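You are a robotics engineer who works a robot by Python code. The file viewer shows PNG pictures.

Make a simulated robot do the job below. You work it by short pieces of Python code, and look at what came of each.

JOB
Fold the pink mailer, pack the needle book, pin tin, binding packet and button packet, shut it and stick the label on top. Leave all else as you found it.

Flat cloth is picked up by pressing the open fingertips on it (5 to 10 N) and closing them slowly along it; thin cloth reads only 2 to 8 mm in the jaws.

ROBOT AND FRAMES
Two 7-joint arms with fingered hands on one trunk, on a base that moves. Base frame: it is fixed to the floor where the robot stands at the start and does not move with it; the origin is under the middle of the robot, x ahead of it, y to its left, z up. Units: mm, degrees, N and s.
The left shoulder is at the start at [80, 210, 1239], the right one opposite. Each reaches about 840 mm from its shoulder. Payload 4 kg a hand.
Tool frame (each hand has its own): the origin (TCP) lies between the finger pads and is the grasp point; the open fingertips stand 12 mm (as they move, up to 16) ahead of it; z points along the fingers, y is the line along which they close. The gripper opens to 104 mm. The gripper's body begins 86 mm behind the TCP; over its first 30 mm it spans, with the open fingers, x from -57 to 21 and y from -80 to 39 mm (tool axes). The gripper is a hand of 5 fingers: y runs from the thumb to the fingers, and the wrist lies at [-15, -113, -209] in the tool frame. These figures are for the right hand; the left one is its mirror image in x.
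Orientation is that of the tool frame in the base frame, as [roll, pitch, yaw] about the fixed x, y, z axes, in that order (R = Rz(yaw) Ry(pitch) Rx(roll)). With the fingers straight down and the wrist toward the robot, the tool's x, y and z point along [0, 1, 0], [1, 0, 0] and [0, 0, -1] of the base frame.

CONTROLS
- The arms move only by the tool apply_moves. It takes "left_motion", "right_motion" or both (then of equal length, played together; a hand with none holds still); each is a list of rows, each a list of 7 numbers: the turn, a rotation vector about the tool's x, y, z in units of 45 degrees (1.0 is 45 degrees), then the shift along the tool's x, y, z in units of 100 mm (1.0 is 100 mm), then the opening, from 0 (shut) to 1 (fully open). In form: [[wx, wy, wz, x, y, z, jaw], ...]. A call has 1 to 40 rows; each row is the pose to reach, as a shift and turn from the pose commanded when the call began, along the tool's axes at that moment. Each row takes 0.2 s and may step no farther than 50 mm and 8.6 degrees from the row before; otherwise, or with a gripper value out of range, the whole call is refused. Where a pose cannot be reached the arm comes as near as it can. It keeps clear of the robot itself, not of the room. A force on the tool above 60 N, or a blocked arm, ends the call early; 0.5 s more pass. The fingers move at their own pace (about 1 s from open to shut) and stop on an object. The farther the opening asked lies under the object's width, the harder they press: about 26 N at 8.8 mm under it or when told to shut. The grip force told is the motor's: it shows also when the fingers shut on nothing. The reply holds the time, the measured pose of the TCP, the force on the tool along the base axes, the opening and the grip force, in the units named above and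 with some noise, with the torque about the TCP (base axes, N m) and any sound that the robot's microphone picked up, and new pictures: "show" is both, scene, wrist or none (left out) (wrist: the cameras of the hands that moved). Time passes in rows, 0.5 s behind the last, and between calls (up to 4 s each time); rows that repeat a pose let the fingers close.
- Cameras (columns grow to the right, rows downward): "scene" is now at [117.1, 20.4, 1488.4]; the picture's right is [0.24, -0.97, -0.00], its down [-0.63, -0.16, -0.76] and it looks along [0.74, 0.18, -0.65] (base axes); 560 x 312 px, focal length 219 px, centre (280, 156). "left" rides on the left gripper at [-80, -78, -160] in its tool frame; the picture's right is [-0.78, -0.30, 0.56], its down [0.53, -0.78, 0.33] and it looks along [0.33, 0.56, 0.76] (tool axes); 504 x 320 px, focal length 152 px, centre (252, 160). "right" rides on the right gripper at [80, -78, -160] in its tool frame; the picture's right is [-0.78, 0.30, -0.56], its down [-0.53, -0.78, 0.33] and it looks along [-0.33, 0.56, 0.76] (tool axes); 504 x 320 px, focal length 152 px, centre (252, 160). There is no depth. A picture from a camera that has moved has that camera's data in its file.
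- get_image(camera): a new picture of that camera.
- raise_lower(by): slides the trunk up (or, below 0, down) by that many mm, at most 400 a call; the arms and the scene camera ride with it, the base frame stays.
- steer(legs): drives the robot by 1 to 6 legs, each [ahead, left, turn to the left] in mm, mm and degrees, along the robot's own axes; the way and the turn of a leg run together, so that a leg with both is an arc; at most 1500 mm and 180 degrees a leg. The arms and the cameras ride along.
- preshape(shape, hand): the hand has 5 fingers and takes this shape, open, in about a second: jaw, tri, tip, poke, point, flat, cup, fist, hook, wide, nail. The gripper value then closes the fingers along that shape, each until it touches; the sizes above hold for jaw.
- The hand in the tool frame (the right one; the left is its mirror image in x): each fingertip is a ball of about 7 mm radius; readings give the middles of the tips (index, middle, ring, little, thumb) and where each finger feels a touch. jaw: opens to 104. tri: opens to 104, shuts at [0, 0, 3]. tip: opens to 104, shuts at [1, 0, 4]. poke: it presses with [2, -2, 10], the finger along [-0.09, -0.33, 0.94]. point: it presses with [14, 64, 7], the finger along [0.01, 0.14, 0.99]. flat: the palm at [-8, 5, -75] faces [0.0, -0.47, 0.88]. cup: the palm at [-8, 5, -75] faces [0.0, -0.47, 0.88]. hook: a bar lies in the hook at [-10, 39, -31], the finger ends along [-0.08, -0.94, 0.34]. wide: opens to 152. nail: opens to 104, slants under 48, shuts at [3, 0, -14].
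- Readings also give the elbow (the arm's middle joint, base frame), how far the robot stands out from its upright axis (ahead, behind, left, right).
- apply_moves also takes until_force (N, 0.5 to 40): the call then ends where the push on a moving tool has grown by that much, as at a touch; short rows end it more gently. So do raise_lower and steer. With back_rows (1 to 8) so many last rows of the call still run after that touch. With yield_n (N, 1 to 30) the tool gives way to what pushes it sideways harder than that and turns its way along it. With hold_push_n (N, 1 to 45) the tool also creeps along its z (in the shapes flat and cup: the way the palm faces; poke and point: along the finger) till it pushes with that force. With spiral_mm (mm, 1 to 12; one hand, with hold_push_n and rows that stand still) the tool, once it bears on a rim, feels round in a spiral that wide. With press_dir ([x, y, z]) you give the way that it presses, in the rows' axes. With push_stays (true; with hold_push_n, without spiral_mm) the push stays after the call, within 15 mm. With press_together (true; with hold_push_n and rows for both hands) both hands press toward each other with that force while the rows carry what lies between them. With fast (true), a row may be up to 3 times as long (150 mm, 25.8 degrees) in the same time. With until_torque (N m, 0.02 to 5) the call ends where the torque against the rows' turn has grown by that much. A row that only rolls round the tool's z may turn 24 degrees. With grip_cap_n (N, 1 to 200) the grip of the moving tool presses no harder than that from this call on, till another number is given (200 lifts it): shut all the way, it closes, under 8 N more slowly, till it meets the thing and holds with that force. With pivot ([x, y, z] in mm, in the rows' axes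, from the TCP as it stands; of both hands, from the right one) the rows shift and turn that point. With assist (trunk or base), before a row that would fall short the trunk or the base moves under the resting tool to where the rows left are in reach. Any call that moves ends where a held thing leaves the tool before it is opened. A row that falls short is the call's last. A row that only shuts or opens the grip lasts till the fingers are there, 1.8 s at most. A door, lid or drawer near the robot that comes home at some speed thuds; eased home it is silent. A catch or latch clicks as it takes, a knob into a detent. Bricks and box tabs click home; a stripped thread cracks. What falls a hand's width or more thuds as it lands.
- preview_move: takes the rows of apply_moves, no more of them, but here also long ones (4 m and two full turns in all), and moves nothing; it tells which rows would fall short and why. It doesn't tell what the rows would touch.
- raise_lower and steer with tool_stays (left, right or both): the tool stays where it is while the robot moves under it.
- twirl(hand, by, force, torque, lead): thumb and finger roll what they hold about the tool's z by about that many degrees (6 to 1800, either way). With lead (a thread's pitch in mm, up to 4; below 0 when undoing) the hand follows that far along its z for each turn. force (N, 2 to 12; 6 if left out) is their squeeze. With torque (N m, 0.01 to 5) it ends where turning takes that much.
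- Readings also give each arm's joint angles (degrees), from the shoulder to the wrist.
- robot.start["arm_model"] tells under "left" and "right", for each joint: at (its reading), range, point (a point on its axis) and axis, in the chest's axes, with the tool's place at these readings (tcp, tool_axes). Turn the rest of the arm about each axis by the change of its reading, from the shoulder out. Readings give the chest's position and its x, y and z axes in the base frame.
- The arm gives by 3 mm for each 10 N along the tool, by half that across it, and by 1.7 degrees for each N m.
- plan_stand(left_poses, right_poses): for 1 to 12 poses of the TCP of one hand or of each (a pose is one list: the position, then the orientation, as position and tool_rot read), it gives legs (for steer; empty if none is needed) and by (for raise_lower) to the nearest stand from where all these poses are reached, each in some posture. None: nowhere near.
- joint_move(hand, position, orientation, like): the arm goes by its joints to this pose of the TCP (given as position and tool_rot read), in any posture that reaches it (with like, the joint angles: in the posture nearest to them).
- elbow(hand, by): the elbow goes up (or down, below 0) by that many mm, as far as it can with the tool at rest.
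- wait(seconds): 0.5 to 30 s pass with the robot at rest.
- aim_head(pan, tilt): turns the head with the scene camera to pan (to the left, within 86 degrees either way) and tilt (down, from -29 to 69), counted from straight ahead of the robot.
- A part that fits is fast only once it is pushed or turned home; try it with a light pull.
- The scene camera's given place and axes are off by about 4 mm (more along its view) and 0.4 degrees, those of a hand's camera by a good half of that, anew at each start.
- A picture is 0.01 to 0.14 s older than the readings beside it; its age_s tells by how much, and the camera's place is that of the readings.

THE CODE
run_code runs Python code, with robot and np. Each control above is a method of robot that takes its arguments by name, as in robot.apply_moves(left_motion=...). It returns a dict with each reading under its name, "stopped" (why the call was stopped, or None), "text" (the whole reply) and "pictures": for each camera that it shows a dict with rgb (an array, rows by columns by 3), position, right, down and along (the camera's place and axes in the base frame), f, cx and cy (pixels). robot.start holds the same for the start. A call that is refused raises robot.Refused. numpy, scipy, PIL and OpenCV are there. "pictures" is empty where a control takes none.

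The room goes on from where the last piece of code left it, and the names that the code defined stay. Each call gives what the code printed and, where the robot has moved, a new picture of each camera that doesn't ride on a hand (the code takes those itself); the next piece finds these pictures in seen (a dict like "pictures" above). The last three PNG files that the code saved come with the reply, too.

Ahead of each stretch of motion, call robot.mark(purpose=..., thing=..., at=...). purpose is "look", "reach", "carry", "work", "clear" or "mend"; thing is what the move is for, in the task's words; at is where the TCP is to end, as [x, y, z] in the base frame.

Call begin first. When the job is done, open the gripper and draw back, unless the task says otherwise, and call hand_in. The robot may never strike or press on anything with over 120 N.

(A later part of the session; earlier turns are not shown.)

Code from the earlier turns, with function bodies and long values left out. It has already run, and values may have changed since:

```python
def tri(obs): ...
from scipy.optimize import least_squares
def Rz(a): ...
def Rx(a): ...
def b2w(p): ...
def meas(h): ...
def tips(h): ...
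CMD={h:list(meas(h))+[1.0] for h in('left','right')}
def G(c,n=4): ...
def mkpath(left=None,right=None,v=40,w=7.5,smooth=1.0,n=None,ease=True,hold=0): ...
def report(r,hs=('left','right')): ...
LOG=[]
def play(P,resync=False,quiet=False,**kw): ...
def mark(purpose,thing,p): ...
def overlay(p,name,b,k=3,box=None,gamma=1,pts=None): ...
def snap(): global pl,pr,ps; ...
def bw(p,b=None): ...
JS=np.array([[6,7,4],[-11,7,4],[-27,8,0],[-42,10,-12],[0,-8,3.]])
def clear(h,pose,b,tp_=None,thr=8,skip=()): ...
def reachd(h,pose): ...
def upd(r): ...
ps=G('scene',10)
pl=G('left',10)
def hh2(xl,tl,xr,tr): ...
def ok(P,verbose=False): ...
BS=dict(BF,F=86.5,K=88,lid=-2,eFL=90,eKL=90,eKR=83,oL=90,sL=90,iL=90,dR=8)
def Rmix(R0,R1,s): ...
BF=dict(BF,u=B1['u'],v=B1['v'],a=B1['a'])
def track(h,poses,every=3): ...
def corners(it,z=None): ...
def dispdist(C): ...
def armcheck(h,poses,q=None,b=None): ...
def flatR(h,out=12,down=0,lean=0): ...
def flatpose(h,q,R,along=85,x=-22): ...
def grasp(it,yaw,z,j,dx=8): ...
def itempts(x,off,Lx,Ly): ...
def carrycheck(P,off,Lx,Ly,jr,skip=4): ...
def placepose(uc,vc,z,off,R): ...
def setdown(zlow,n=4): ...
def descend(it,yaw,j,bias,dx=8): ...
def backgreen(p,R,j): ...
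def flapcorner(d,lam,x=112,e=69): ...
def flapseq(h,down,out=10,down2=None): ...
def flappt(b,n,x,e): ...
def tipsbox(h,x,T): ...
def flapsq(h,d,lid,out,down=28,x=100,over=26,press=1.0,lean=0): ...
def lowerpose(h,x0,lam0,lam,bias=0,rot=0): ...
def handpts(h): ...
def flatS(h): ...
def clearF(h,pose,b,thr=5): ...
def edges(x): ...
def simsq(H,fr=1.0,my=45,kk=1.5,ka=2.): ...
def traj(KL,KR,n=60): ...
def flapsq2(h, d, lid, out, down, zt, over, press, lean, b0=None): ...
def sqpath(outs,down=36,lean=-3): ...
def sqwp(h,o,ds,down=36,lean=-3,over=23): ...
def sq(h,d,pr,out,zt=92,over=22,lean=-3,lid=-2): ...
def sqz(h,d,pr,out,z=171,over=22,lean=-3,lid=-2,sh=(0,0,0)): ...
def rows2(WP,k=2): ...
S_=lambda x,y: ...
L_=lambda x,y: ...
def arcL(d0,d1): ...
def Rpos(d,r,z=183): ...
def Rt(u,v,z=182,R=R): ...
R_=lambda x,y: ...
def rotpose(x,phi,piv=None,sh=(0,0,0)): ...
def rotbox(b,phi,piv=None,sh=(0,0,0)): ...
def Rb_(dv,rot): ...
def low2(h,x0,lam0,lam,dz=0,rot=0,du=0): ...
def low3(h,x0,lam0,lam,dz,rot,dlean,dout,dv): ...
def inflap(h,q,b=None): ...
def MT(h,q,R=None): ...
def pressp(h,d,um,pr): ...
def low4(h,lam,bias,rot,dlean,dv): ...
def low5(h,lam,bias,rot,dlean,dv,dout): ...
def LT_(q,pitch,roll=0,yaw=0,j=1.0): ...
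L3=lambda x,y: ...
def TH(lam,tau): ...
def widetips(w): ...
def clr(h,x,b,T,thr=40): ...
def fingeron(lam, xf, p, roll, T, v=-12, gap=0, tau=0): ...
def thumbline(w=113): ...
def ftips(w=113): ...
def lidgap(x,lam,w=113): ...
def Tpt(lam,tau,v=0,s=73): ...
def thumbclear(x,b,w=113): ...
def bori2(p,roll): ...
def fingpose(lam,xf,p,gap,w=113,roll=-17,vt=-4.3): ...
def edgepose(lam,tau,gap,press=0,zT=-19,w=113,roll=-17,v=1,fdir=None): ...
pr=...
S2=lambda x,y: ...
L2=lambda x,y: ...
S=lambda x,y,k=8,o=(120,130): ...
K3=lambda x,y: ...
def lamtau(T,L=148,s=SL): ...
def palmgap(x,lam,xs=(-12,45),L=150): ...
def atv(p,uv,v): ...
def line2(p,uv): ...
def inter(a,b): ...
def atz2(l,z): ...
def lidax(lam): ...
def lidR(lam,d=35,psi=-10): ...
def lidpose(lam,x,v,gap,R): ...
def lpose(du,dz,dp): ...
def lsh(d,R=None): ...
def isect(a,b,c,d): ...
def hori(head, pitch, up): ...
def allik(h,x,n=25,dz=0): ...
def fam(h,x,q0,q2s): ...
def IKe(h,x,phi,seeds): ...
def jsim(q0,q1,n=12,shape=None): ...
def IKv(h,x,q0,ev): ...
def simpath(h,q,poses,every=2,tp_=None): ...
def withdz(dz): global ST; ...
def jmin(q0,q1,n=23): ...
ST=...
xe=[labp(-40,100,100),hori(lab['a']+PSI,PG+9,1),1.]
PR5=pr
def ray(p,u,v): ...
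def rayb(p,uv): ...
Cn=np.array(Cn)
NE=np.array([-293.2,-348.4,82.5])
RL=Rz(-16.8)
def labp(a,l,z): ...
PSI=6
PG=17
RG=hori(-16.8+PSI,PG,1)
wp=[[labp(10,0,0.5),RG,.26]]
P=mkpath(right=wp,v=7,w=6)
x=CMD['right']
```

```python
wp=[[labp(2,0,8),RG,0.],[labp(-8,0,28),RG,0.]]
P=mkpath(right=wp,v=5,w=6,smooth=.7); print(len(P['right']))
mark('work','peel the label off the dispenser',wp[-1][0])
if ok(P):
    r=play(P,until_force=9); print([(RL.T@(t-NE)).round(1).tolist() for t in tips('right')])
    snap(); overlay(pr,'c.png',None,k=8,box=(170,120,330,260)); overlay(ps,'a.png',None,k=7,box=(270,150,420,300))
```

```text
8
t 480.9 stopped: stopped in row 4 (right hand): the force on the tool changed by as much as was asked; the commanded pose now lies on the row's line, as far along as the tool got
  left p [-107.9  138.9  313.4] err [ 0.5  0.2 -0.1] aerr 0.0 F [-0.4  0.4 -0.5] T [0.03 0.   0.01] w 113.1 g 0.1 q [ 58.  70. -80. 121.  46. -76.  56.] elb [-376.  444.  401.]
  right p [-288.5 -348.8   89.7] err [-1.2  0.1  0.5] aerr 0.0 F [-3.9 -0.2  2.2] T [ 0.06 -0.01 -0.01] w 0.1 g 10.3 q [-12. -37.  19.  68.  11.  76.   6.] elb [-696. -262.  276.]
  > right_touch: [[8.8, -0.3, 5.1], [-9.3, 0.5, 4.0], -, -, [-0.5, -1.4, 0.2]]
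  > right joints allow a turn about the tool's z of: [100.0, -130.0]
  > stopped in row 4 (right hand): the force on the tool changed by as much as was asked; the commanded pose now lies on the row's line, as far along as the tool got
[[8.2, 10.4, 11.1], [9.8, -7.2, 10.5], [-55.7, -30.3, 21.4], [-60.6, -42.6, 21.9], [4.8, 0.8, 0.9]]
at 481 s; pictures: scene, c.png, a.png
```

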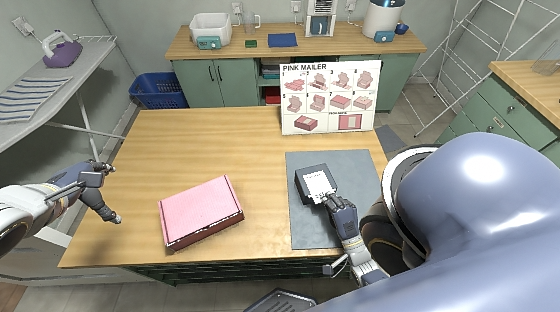

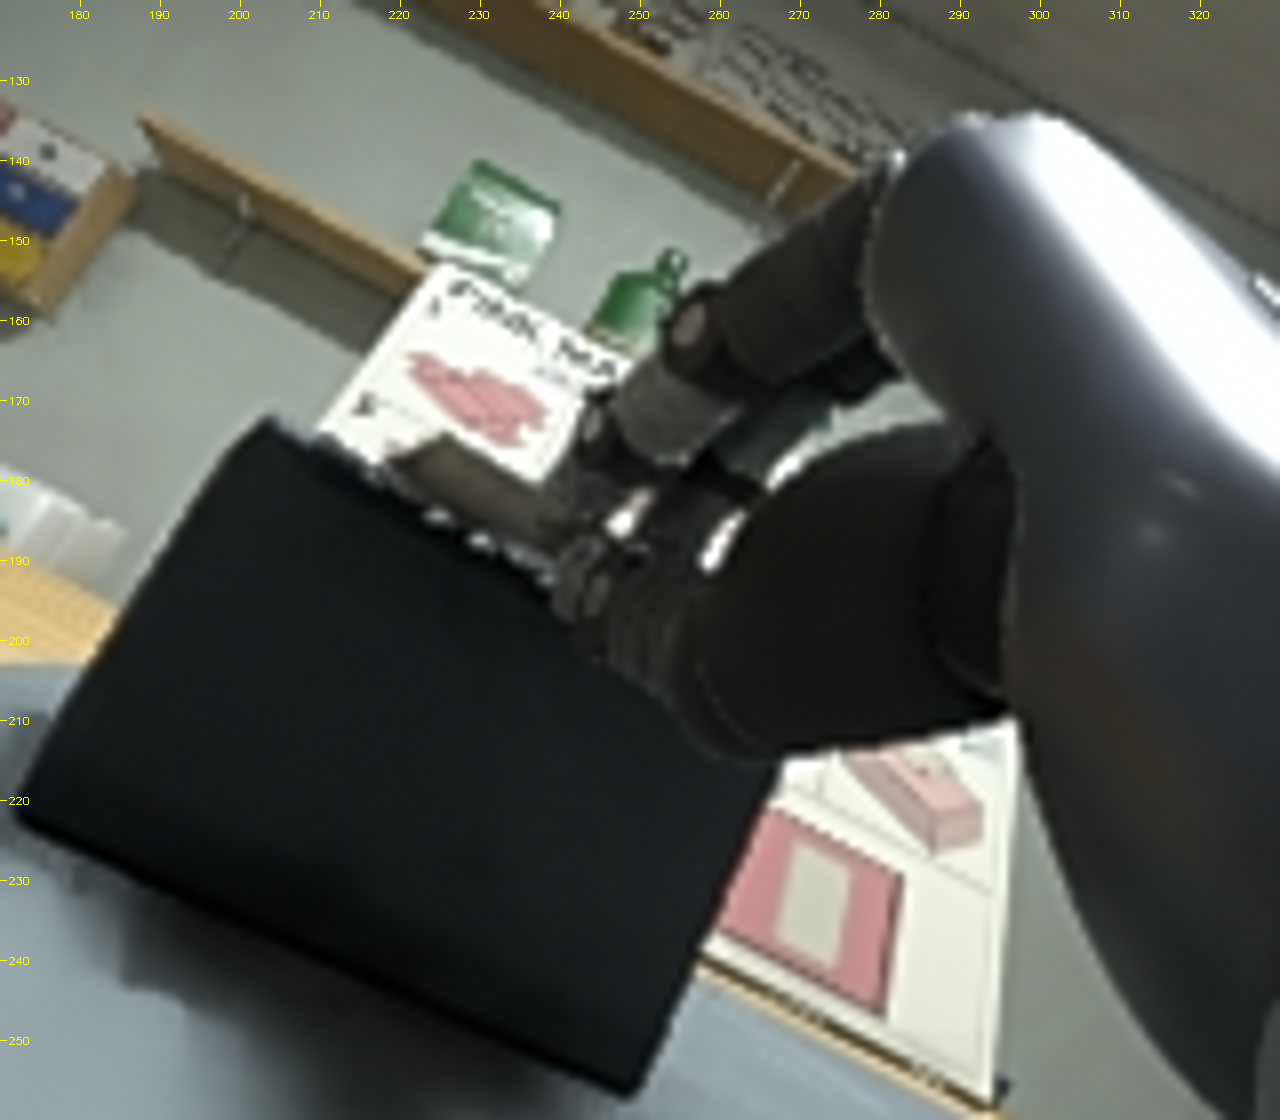

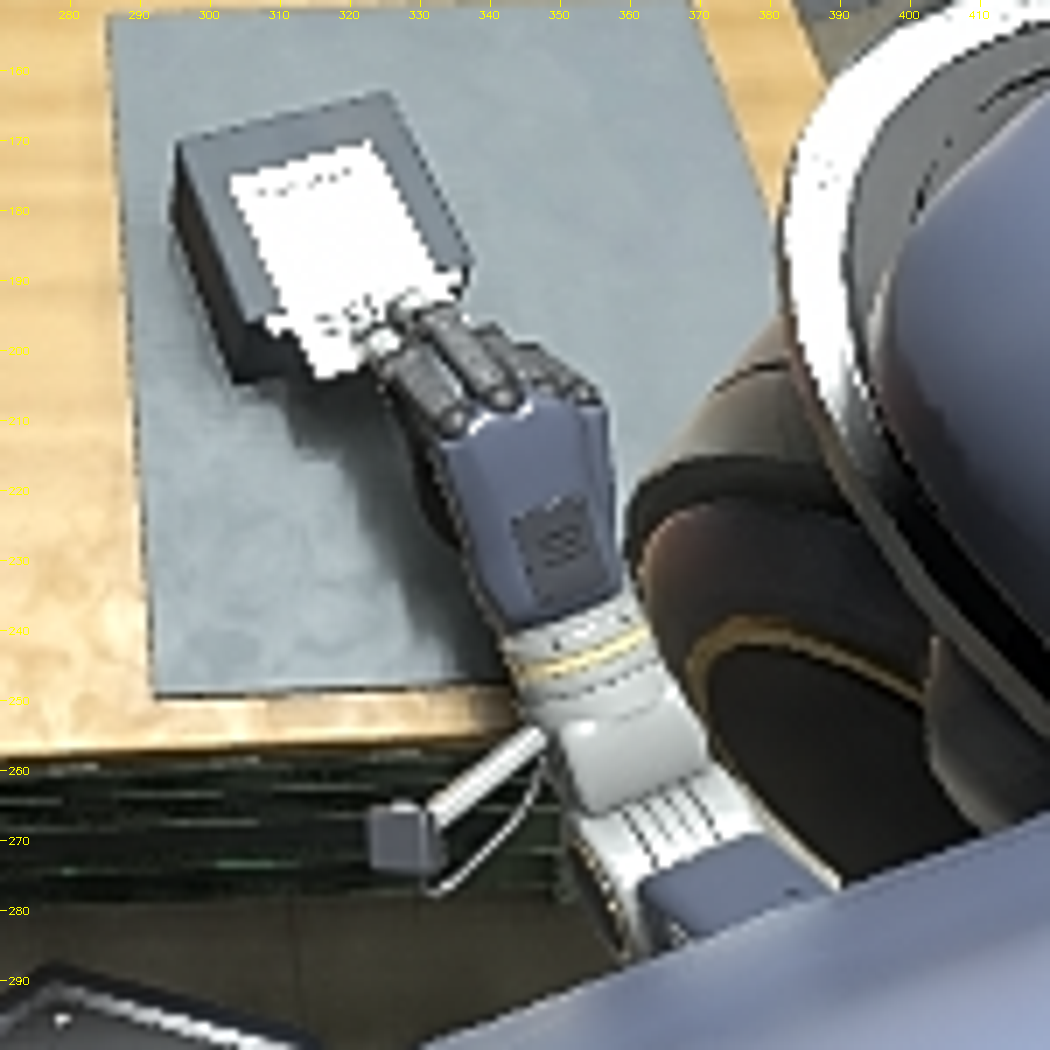

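```python
r=robot.wait(seconds=0.5); upd(r); LOG.append(r['text']); report(r)
print(ST['right_fingertips'])
acc=np.mean([G('scene')['rgb'].astype(float) for _ in range(4)],0); ps=dict(G('scene'),rgb=acc)
overlay(ps,'a.png',None,k=16,box=(290,158,350,215),pts=list(Cn))
pr=G('right'); overlay(pr,'c.png',None,k=16,box=(200,160,280,215),gamma=.6)
```

```text
t 481.4 stopped: None
  left p [-108.2  139.   314.1] err [0.2 0.4 0.6] aerr 0.0 F [-0.1 -0.1  0.2] T [ 0.03 -0.04 -0.02] w 113.1 g 0.0 q [ 58.  70. -80. 121.  46. -76.  56.] elb [-376.  444.  401.]
  right p [-288.3 -348.8   90. ] err [-1.   0.1  0.8] aerr 0.1 F [-3.5  0.4  1.7] T [ 0.05 -0.03 -0.01] w 0.1 g 10.6 q [-12. -37.  19.  68.  11.  76.   6.] elb [-696. -261.  276.]
  > left_mean force: [0.05, -0.1, -0.05]
  > right_mean force: [-2.67, -1.78, 1.95]
  > right_touch: [[9.1, 0.4, 4.6], [-9.0, 0.4, 4.1], -, -, [-0.4, -1.5, 1.8]]
[[9.0, 5.0, 3.2], [-8.7, 4.4, 3.1], [-25.2, -4.6, -66.8], [-36.5, -6.2, -70.7], [-0.2, -6.0, 2.0]]
at 481 s; pictures: scene, a.png, c.png
```

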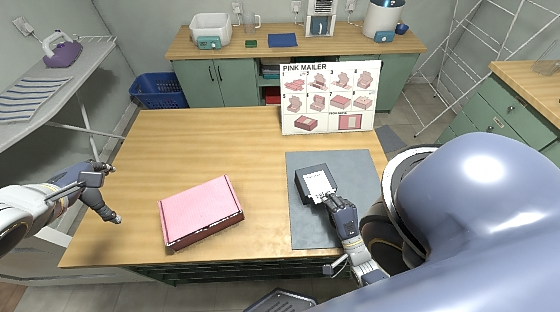

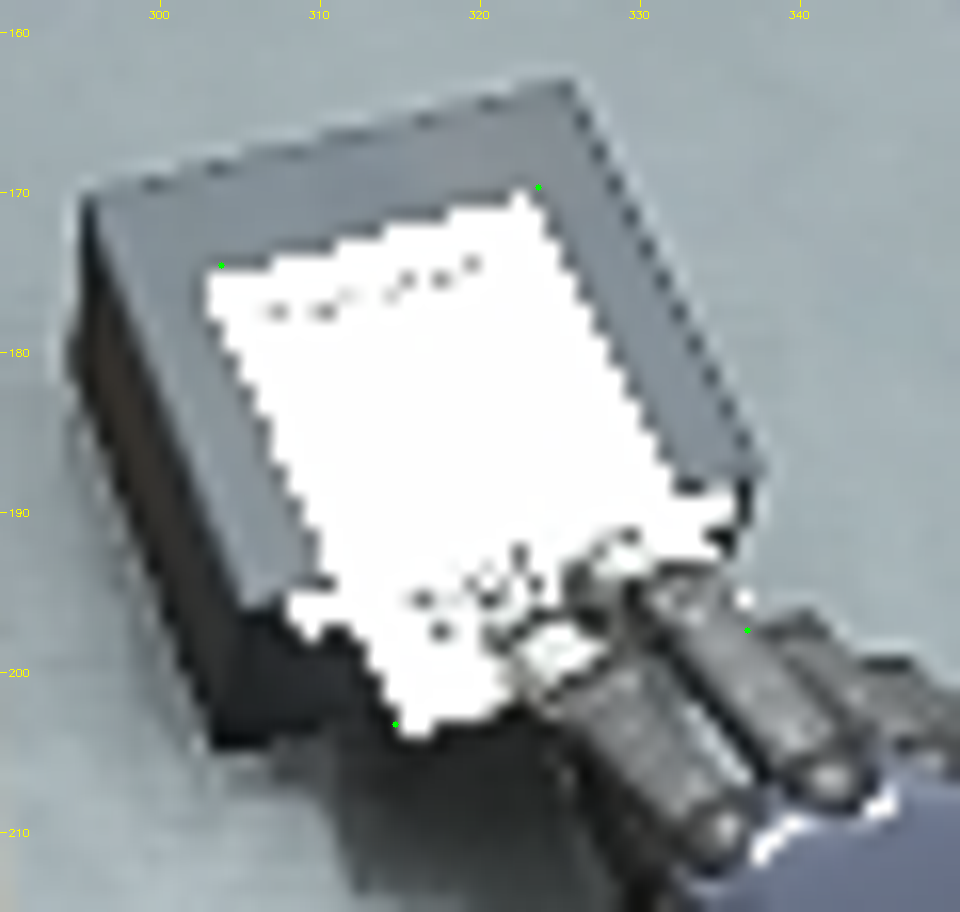

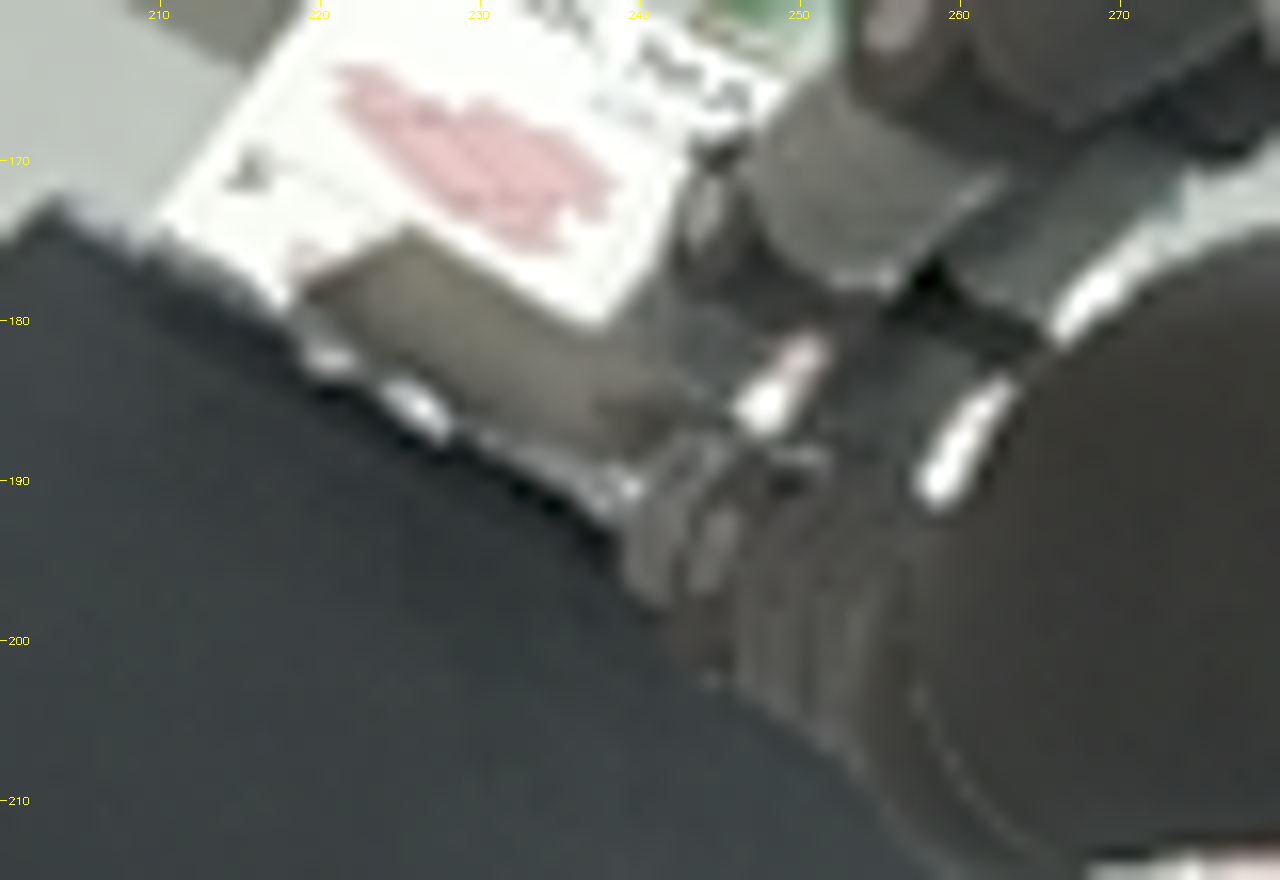

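```python
print((RL.T@(CMD['right'][0]-NE)).round(1))
wp=[[labp(5,0.5,14),RG,0.],[labp(6,0.5,24),RG,0.]]
P=mkpath(right=wp,v=4,w=6,smooth=.7,hold=2); print(len(P['right']))
mark('work','peel the label off the dispenser',wp[-1][0])
if ok(P):
    r=play(P,until_force=9); print([(RL.T@(t-NE)).round(1).tolist() for t in tips('right')])
    snap(); overlay(ps,'a.png',None,k=16,box=(290,158,350,215),pts=list(Cn)); overlay(pr,'c.png',None,k=12,box=(190,160,290,240),gamma=.6)
```

```text
[5.8 1.3 6.7]
8
t 483.4 stopped: None
  left p [-107.4  139.7  314. ] err [1.  1.  0.5] aerr 0.0 F [-0.6 -0.1 -0.3] T [ 0.   -0.01  0.01] w 113.1 g 0.1 q [ 58.  70. -80. 121.  46. -76.  56.] elb [-376.  444.  401.]
  right p [-286.5 -351.4  106.7] err [ 0.8 -1.8  0.2] aerr 0.1 F [-0.6 -0.2  0.9] T [-0.03 -0.02 -0.01] w 0.1 g 9.4 q [-12. -39.  19.  73.  12.  73.   6.] elb [-708. -262.  288.]
  > left_mean force: [0.07, 0.05, -0.04]
  > right_mean force: [0.36, -0.15, 0.03]
  > right_touch: [[8.6, -0.8, 4.2], [-8.9, 0.0, 3.0], -, -, [0.6, -1.4, 3.0]]
  > right joints allow a turn about the tool's z of: [100.0, -130.0]
[[11.0, 8.4, 26.8], [12.5, -9.2, 27.5], [-54.9, -32.9, 39.4], [-57.9, -44.5, 39.0], [7.5, -1.1, 17.9]]
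at 483 s; pictures: scene, a.png, c.png
```

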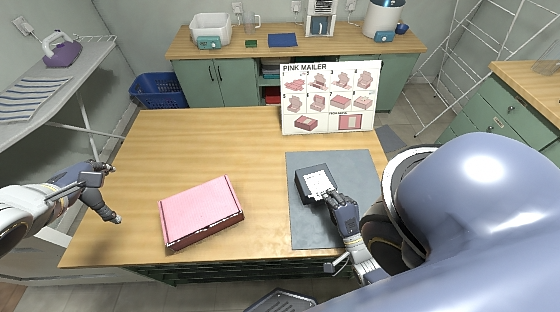

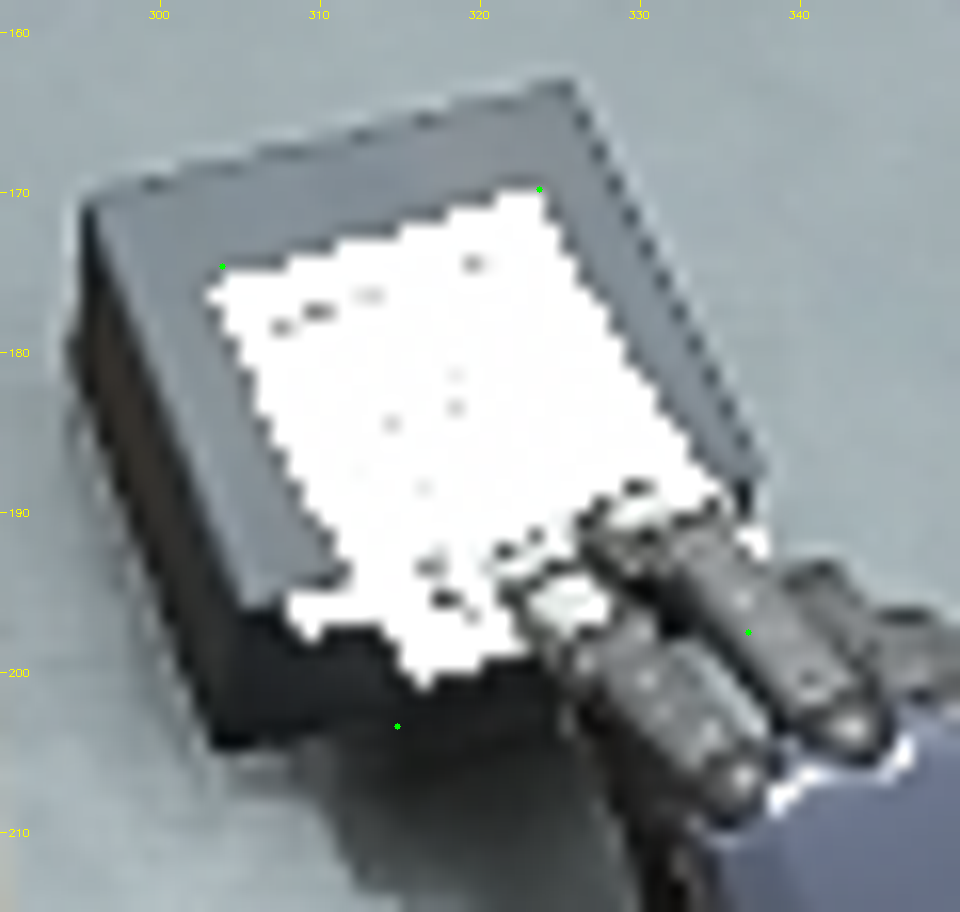

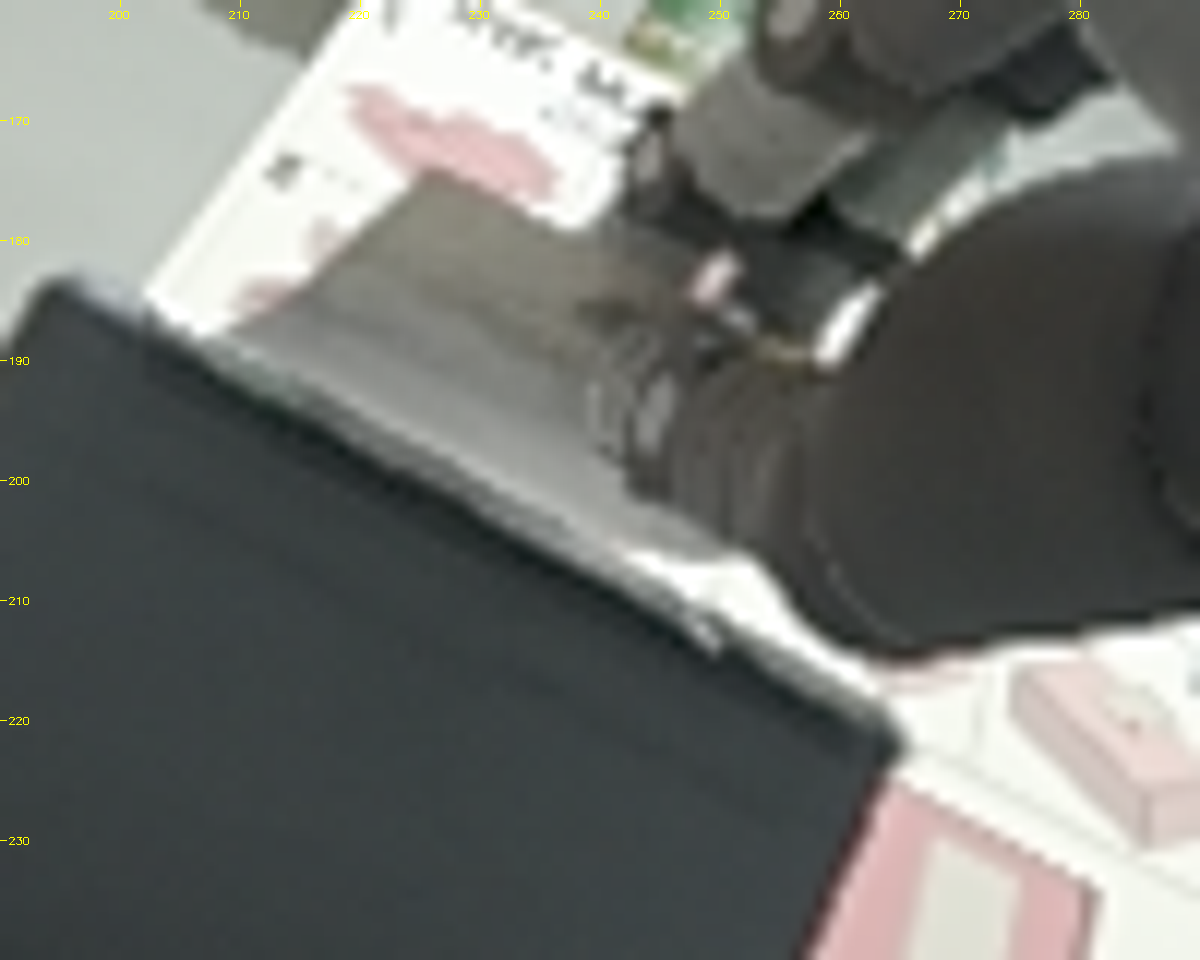

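```python
wp=[[labp(10,0.5,42),RG,0.],[labp(12,3,72),RG,0.]]
P=mkpath(right=wp,v=7,w=6,smooth=.7); print(len(P['right']))
mark('work','peel the label off the dispenser',wp[-1][0])
if ok(P):
    r=play(P,until_force=6); print([(RL.T@(t-NE)).round(1).tolist() for t in tips('right')])
    snap(); overlay(ps,'a.png',None,k=14,box=(285,150,355,215),pts=list(Cn)); overlay(pr,'c.png',None,k=10,box=(170,160,290,270),gamma=.6)
```

```text
9
t 486.0 stopped: None
  left p [-107.4  139.7  314. ] err [1.  1.  0.5] aerr 0.0 F [-0.1 -0.  -0.2] T [-0.02  0.01  0.01] w 113.1 g 0.1 q [ 58.  70. -80. 121.  46. -76.  56.] elb [-376.  444.  401.]
  right p [-279.6 -349.9  153.5] err [ 1.3 -0.9 -1. ] aerr 0.2 F [-0.6  1.3  0. ] T [-0.02  0.02 -0.01] w 0.1 g 9.8 q [-10. -45.  19.  86.  12.  66.   5.] elb [-728. -259.  309.]
  > right_touch: [[8.5, -1.1, 3.8], [-9.2, 0.5, 3.1], -, -, [1.2, -0.5, 2.1]]
  > right joints allow a turn about the tool's z of: [90.0, -180.0]
[[17.1, 11.8, 73.6], [18.6, -5.7, 74.3], [-48.7, -29.5, 86.2], [-51.7, -41.2, 85.8], [13.6, 2.3, 64.7]]
at 486 s; pictures: scene, a.png, c.png
```

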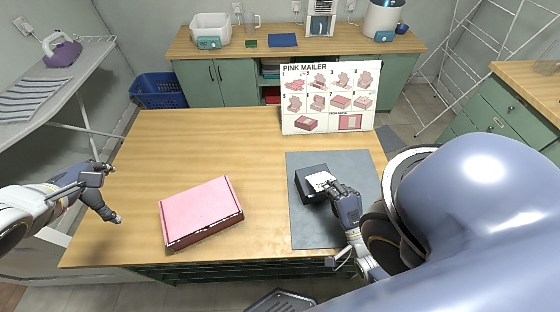

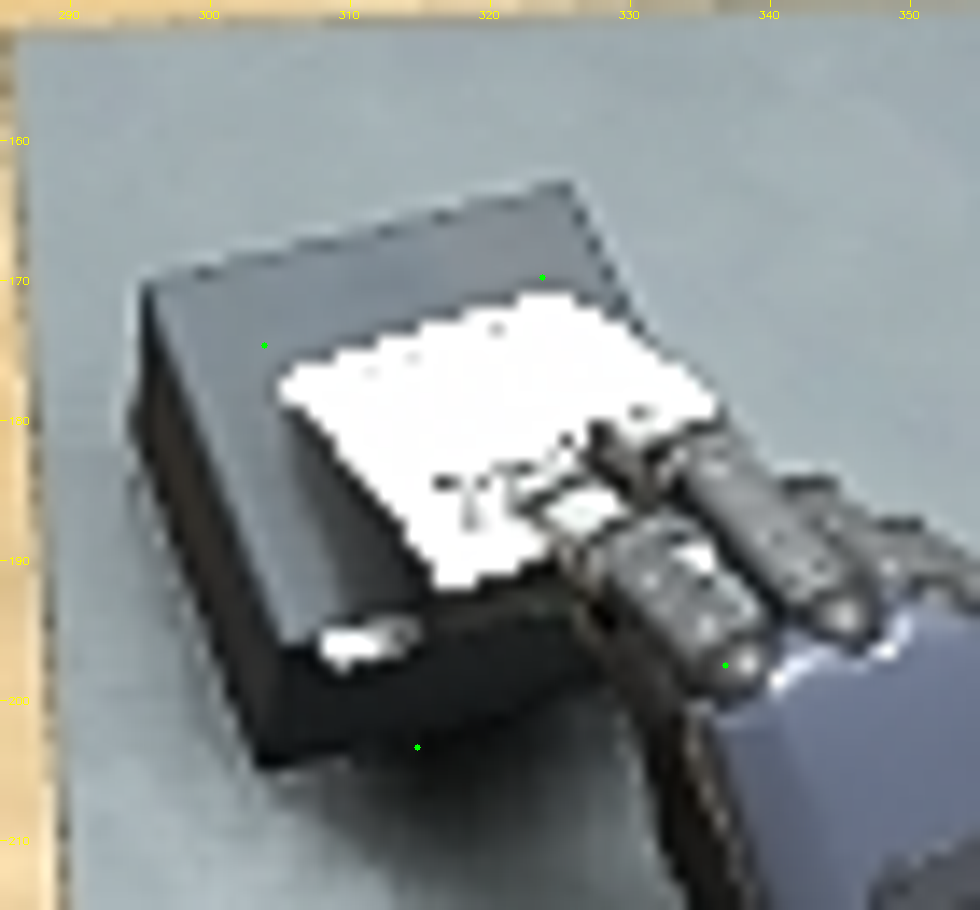

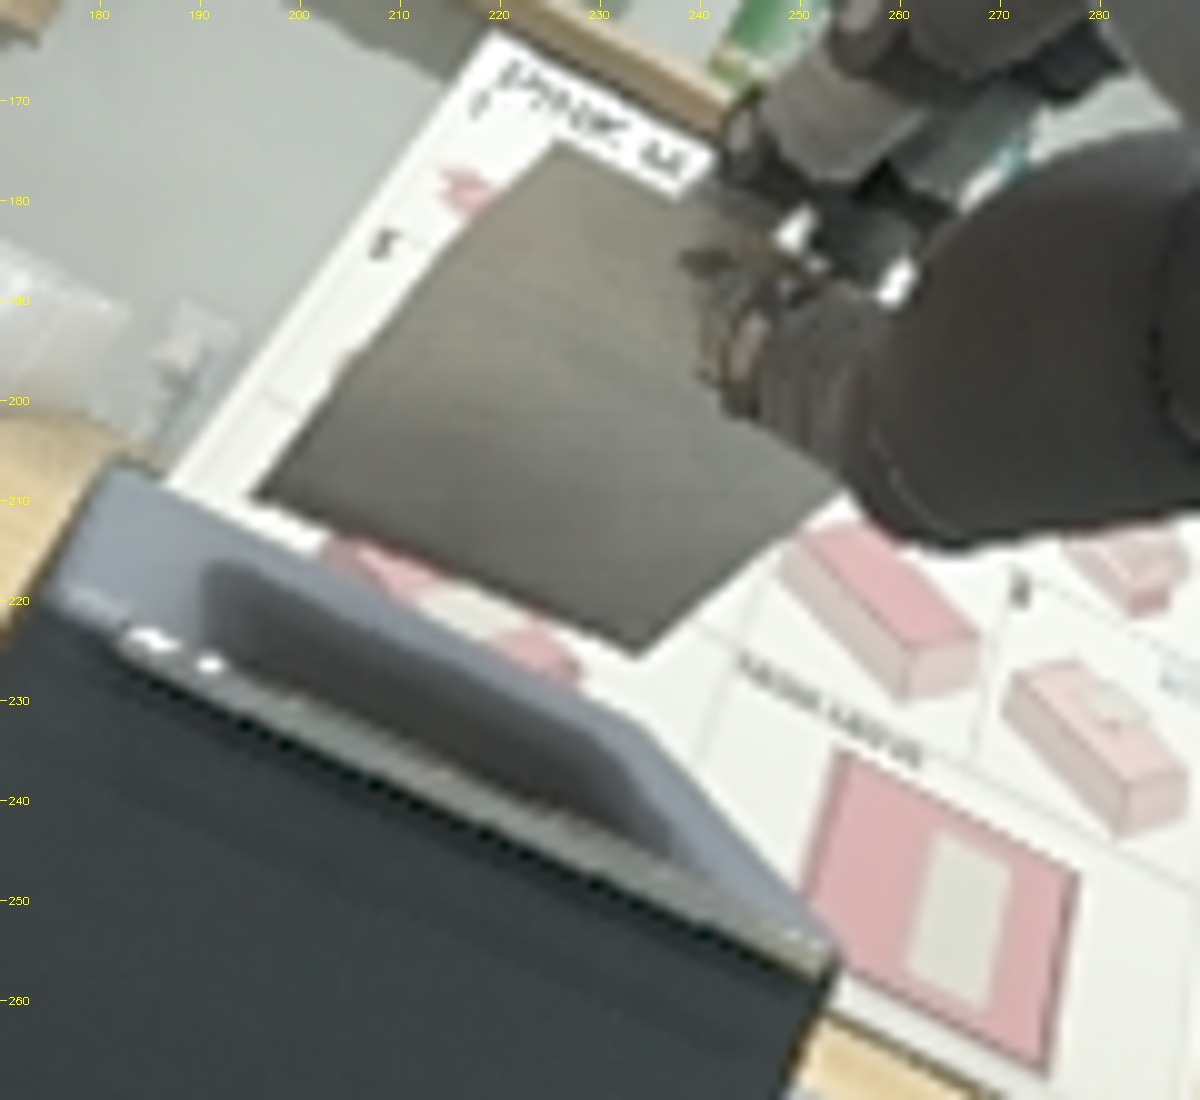

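```python
p,R=meas('right')
LO={'fl':[(pr,195,209.3),(ps,304.7,176.8)],'fr':[(pr,233.8,225.9),(ps,324.8,170.6)],'nl':[(pr,225.8,173.7),(ps,316.5,192.4)]}
LT_={}
for k,o in LO.items():
    X_,res=tri(o); w_=b2w(X_); LT_[k]=R.T@(w_-p); print(k,'W',w_.round(1),'lab',(RL.T@(w_-p)).round(1),'tool',LT_[k].round(1),[r_.tolist() for r_ in res])
print(np.linalg.norm(LT_['fl']-LT_['fr']),np.linalg.norm(LT_['fl']-LT_['nl']))
# from the hand camera alone, with the known size
def rayT(pic,u,v):
    o,d=ray(pic,u,v); a=R.T@(b2w(o)-p); return a,R.T@(b2w(o+d)-p)-a
ry=[rayT(pr,*LO[k][0][1:]) for k in('fl','fr','nl')]
def f(t):
    A,B,C=[o+d*s for (o,d),s in zip(ry,t)]
    return [np.linalg.norm(A-B)-76,np.linalg.norm(A-C)-113,(A-B)@(A-C)/113,.3*(C[1]-1)]
s=least_squares(f,[260,280,170]); print([(o+d*t).round(1) for (o,d),t in zip(ry,s.x)],s.fun.round(1))
```

```text
fl W [-188.4 -337.6   93.9] lab [ 83.7  38.2 -59.6] tool [ 29.  -31.4 101. ] [[-0.4, -0.1], [0.2, -0.0]]
fr W [-206.1 -410.    97.3] lab [ 87.8 -36.3 -56.2] tool [-45.5 -29.1  96.2] [[0.2, 0.1], [-0.1, 0.0]]
nl W [-280.  -309.7  153.3] lab [-12.   38.4  -0.2] tool [39.4 -2.6 -7.4] [[-0.8, -0.2], [0.3, -0.0]]
74.65441554110225 112.64162811156717
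[array([ 26.5, -29.6, 110.2]), array([-49.1, -27.6, 104.5]), array([35.7,  2.4,  2.2])] [-0.2  0.1 -0.1  0.4]
at 486 s; pictures: none, as the robot has not moved
```

```python
snap()
overlay(pl,'b.png',None,k=8,box=(275,135,445,260)); overlay(ps,'a.png',None,k=11,box=(150,168,255,260))
PSI=5; RP=hori(BF['a']+PSI,11,1)
xpre=[bw([-40,-21,143],BF),RP,0.]
RLf=bori2(-3,-8)
xlw=[bw([42,25,175],BF),RLf,0.02]
P=mkpath(right=[[labp(8,45,88),Rmix(RG,RP,.15),0.],[bw([-75,-140,168],BF),Rmix(RG,RP,.65),0.],xpre],left=[[bw([25,80,230],BF),Rmix(CMD['left'][1],RLf,.6),.3],xlw],v=26,w=6,smooth=1.5); print(len(P['right']))
TRI0=np.array(ST['right_fingertips'])
for a,b in list(zip(P['left'],P['right']))[::2]+[(P['left'][-1],P['right'][-1])]: print(b[0].round(),a[0].round(),hh2(a,widetips(a[2]*152),b,TRI0),clear('right',b,BS,TRI0,30))
track('right',P['right'],4); track('left',P['left'],6); ok(P,True)
xpin=[bw([40,-24,89],BF),RLf,0.]; xpl=[bw([-43,-21,110],BF),RP,0.]; print(hh2(xpin,JS,xpl,TRI0),clear('right',xpl,BS,TRI0,30),reachd('left',xpin),reachd('right',xpl))
```

```text
16
[-279. -338.  159.] [-106.  136.  309.] (456, 'thumbtip', 'camera') {}
[-265. -294.  170.] [-95. 125. 291.] (410, 'camera', 'index') {}
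[-241. -248.  170.] [-84. 113. 271.] (356, 'camera', 'index') {}
[-217. -202.  170.] [-73. 101. 252.] (302, 'camera', 'index') {}
[-194. -157.  170.] [-63.  88. 233.] (246, 'thumbtip', 'indextip') {}
[-172. -110.  166.] [-57.  72. 215.] (183, 'thumbtip', 'indextip') {}
[-154.  -63.  157.] [-53.  54. 197.] (123, 'thumbtip', 'indextip') {}
[-137.  -18.  147.] [-49.  37. 180.] (75, 'thumbtip', 'indextip') {}
[-133.   -7.  144.] [-48.  33. 176.] (66, 'thumbtip', 'indextip') {}
   0 [ -9. -45.  17.  87.  12.  65.   4.] 0.0 elb [-730. -257.  308.]
   4 [ -4. -40.   2.  90.  10.  62.  -7.] 0.0 elb [-716. -240.  292.]
   8 [  3. -30. -16.  85.  12.  60. -19.] 0.0 elb [-675. -225.  258.]
   12 [ 11. -16. -39.  72.  23.  65. -33.] 0.0 elb [-608. -221.  224.]
   15 [  7.  -0. -60.  60.  47.  75. -45.] 0.0 elb [-520. -242.  208.]
   0 [ 57.  70. -80. 120.  45. -76.  56.] 0.0 elb [-374.  440.  400.]
   6 [ 47.  66. -85. 107.  40. -72.  57.] 0.0 elb [-338.  408.  384.]
   12 [ 36.  63. -87.  95.  37. -69.  60.] 0.0 elb [-305.  365.  369.]
   15 [ 31.  61. -87.  90.  37. -68.  61.] 0.0 elb [-293.  346.  364.]
every row is in reach
(41, 'thumb', 'middletip') {'thumb>front': 5, 'thumbtip>front': 25, 'indextip>lid': 27, 'middletip>lid': 27, 'thumb>lid': 6, 'thumbtip>lid': 11, 'thumb>tuck': 6, 'thumbtip>tuck': 17, 'wrist>table': 25} 441.2698240158824 528.4018912173251
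at 486 s; pictures: scene, b.png, a.png
```

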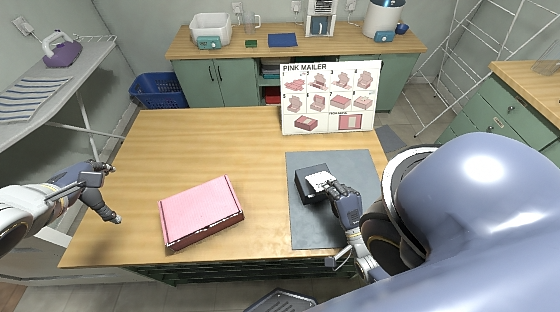

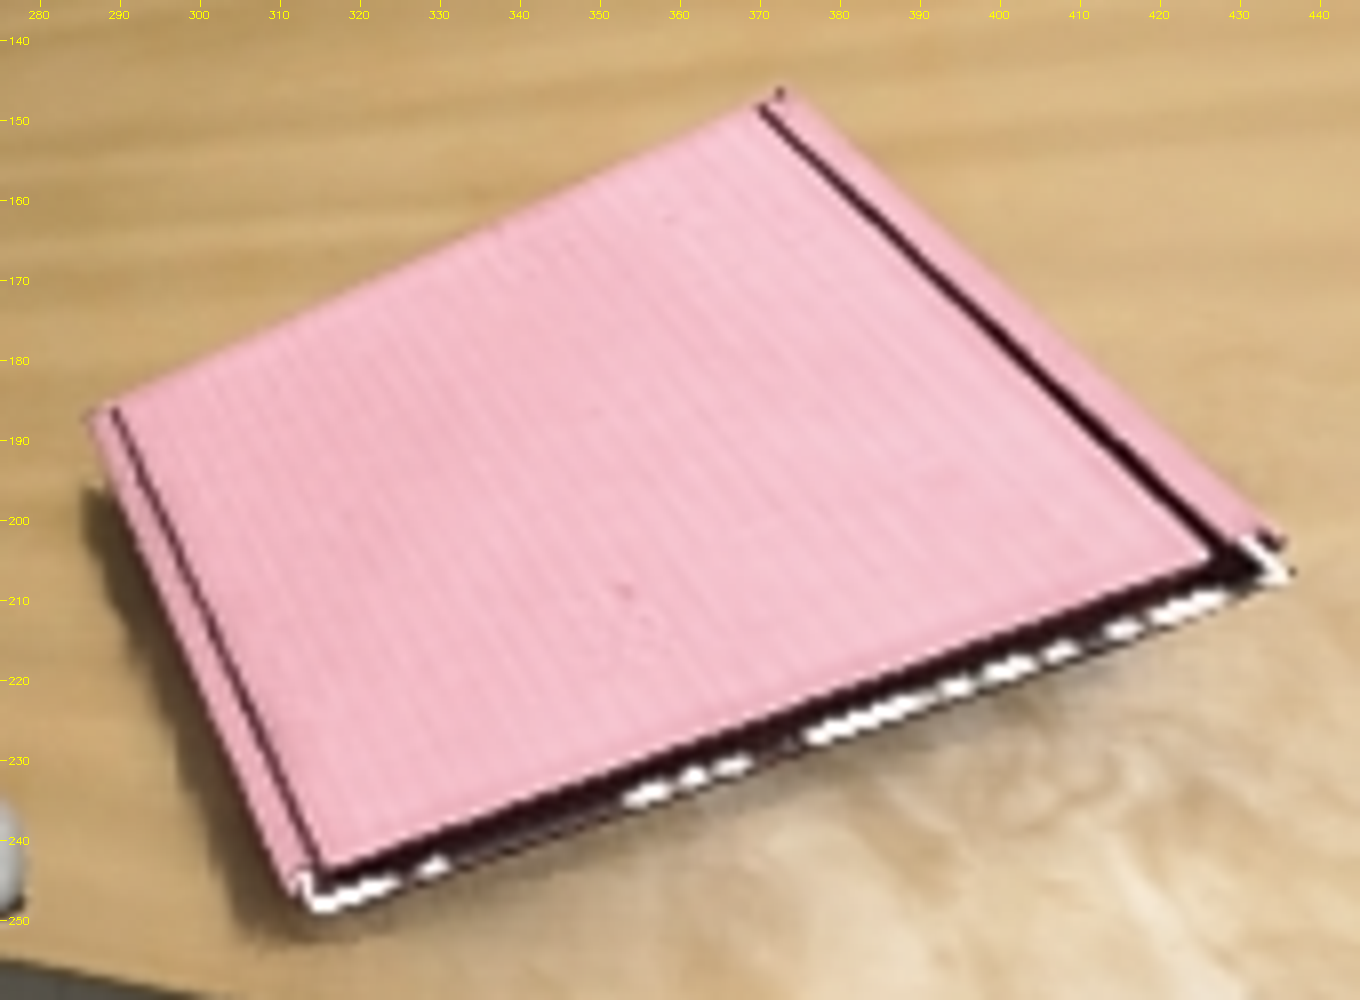

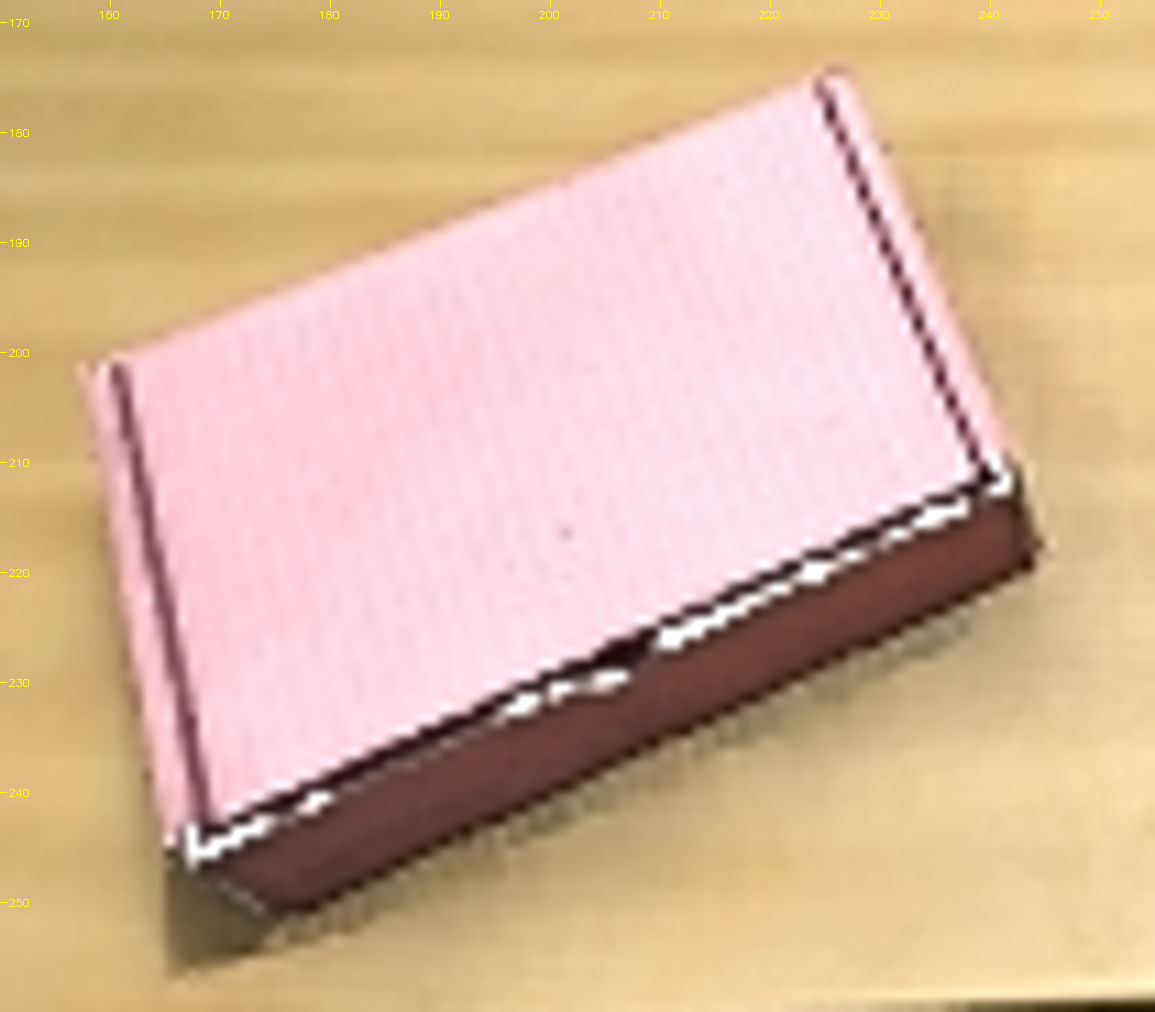

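```python
def atz(p,uv,z):
    o,e=rayb(p,uv); return o+e*(z-o[2])/e[2]
for uv,z in(((369.6,148.6),79),((289.8,186),79),((315.5,243.2),77),((426.5,204.3),77)): print('pl',atz(pl,uv,z).round(1))
for uv,z in(((224.2,175.3),79),((161.3,200.8),79),((169.5,242.2),77),((238.7,211.3),77)): print('ps',atz(ps,uv,z).round(1))
mark('carry','label',xpre[0])
r=play(P)
snap(); tg=[bw([u,v,78],BF) for u in(57.5,-56.5) for v in(17,-59)]
overlay(pl,'b.png',None,k=3,pts=tg); overlay(ps,'a.png',None,k=9,box=(150,160,270,275),pts=tg); overlay(pr,'c.png',None,k=8,box=(140,150,320,290),gamma=.7,pts=tg)
```

```text
pl [  73.5 -109.4   79. ]
pl [ 76.  106.3  79. ]
pl [-70.8 109.1  77. ]
pl [ -74.5 -105.4   77. ]
ps [  74.  -109.3   79. ]
ps [ 76.3 106.6  79. ]
ps [-71.4 108.8  77. ]
ps [ -76.7 -105.6   77. ]
t 490.4 stopped: None
  left p [-47.   32.7 177.3] err [ 1.2 -0.6  0.8] aerr 0.2 F [0.1 0.  0.4] T [-0.03 -0.03 -0.04] w 4.6 g 0.1 q [ 31.  61. -87.  91.  36. -68.  61.] elb [-293.  345.  364.]
  right p [-131.4   -9.2  144.7] err [ 1.8 -2.1  0.2] aerr 0.4 F [ 0.2 -0.1 -0.1] T [ 0.   -0.01  0.02] w 0.1 g 9.7 q [ 16.  -1. -68.  60.  46.  75. -44.] elb [-520. -245.  207.]
  > right_touch: [[8.1, 0.4, 4.1], [-8.2, 1.0, 2.4], -, -, [-0.4, 0.0, 2.8]]
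  > left joints allow a turn about the tool's z of: [140.0, -140.0]
  > right joints allow a turn about the tool's z of: [210.0, -80.0]
at 490 s; pictures: scene, b.png, a.png, c.png
```

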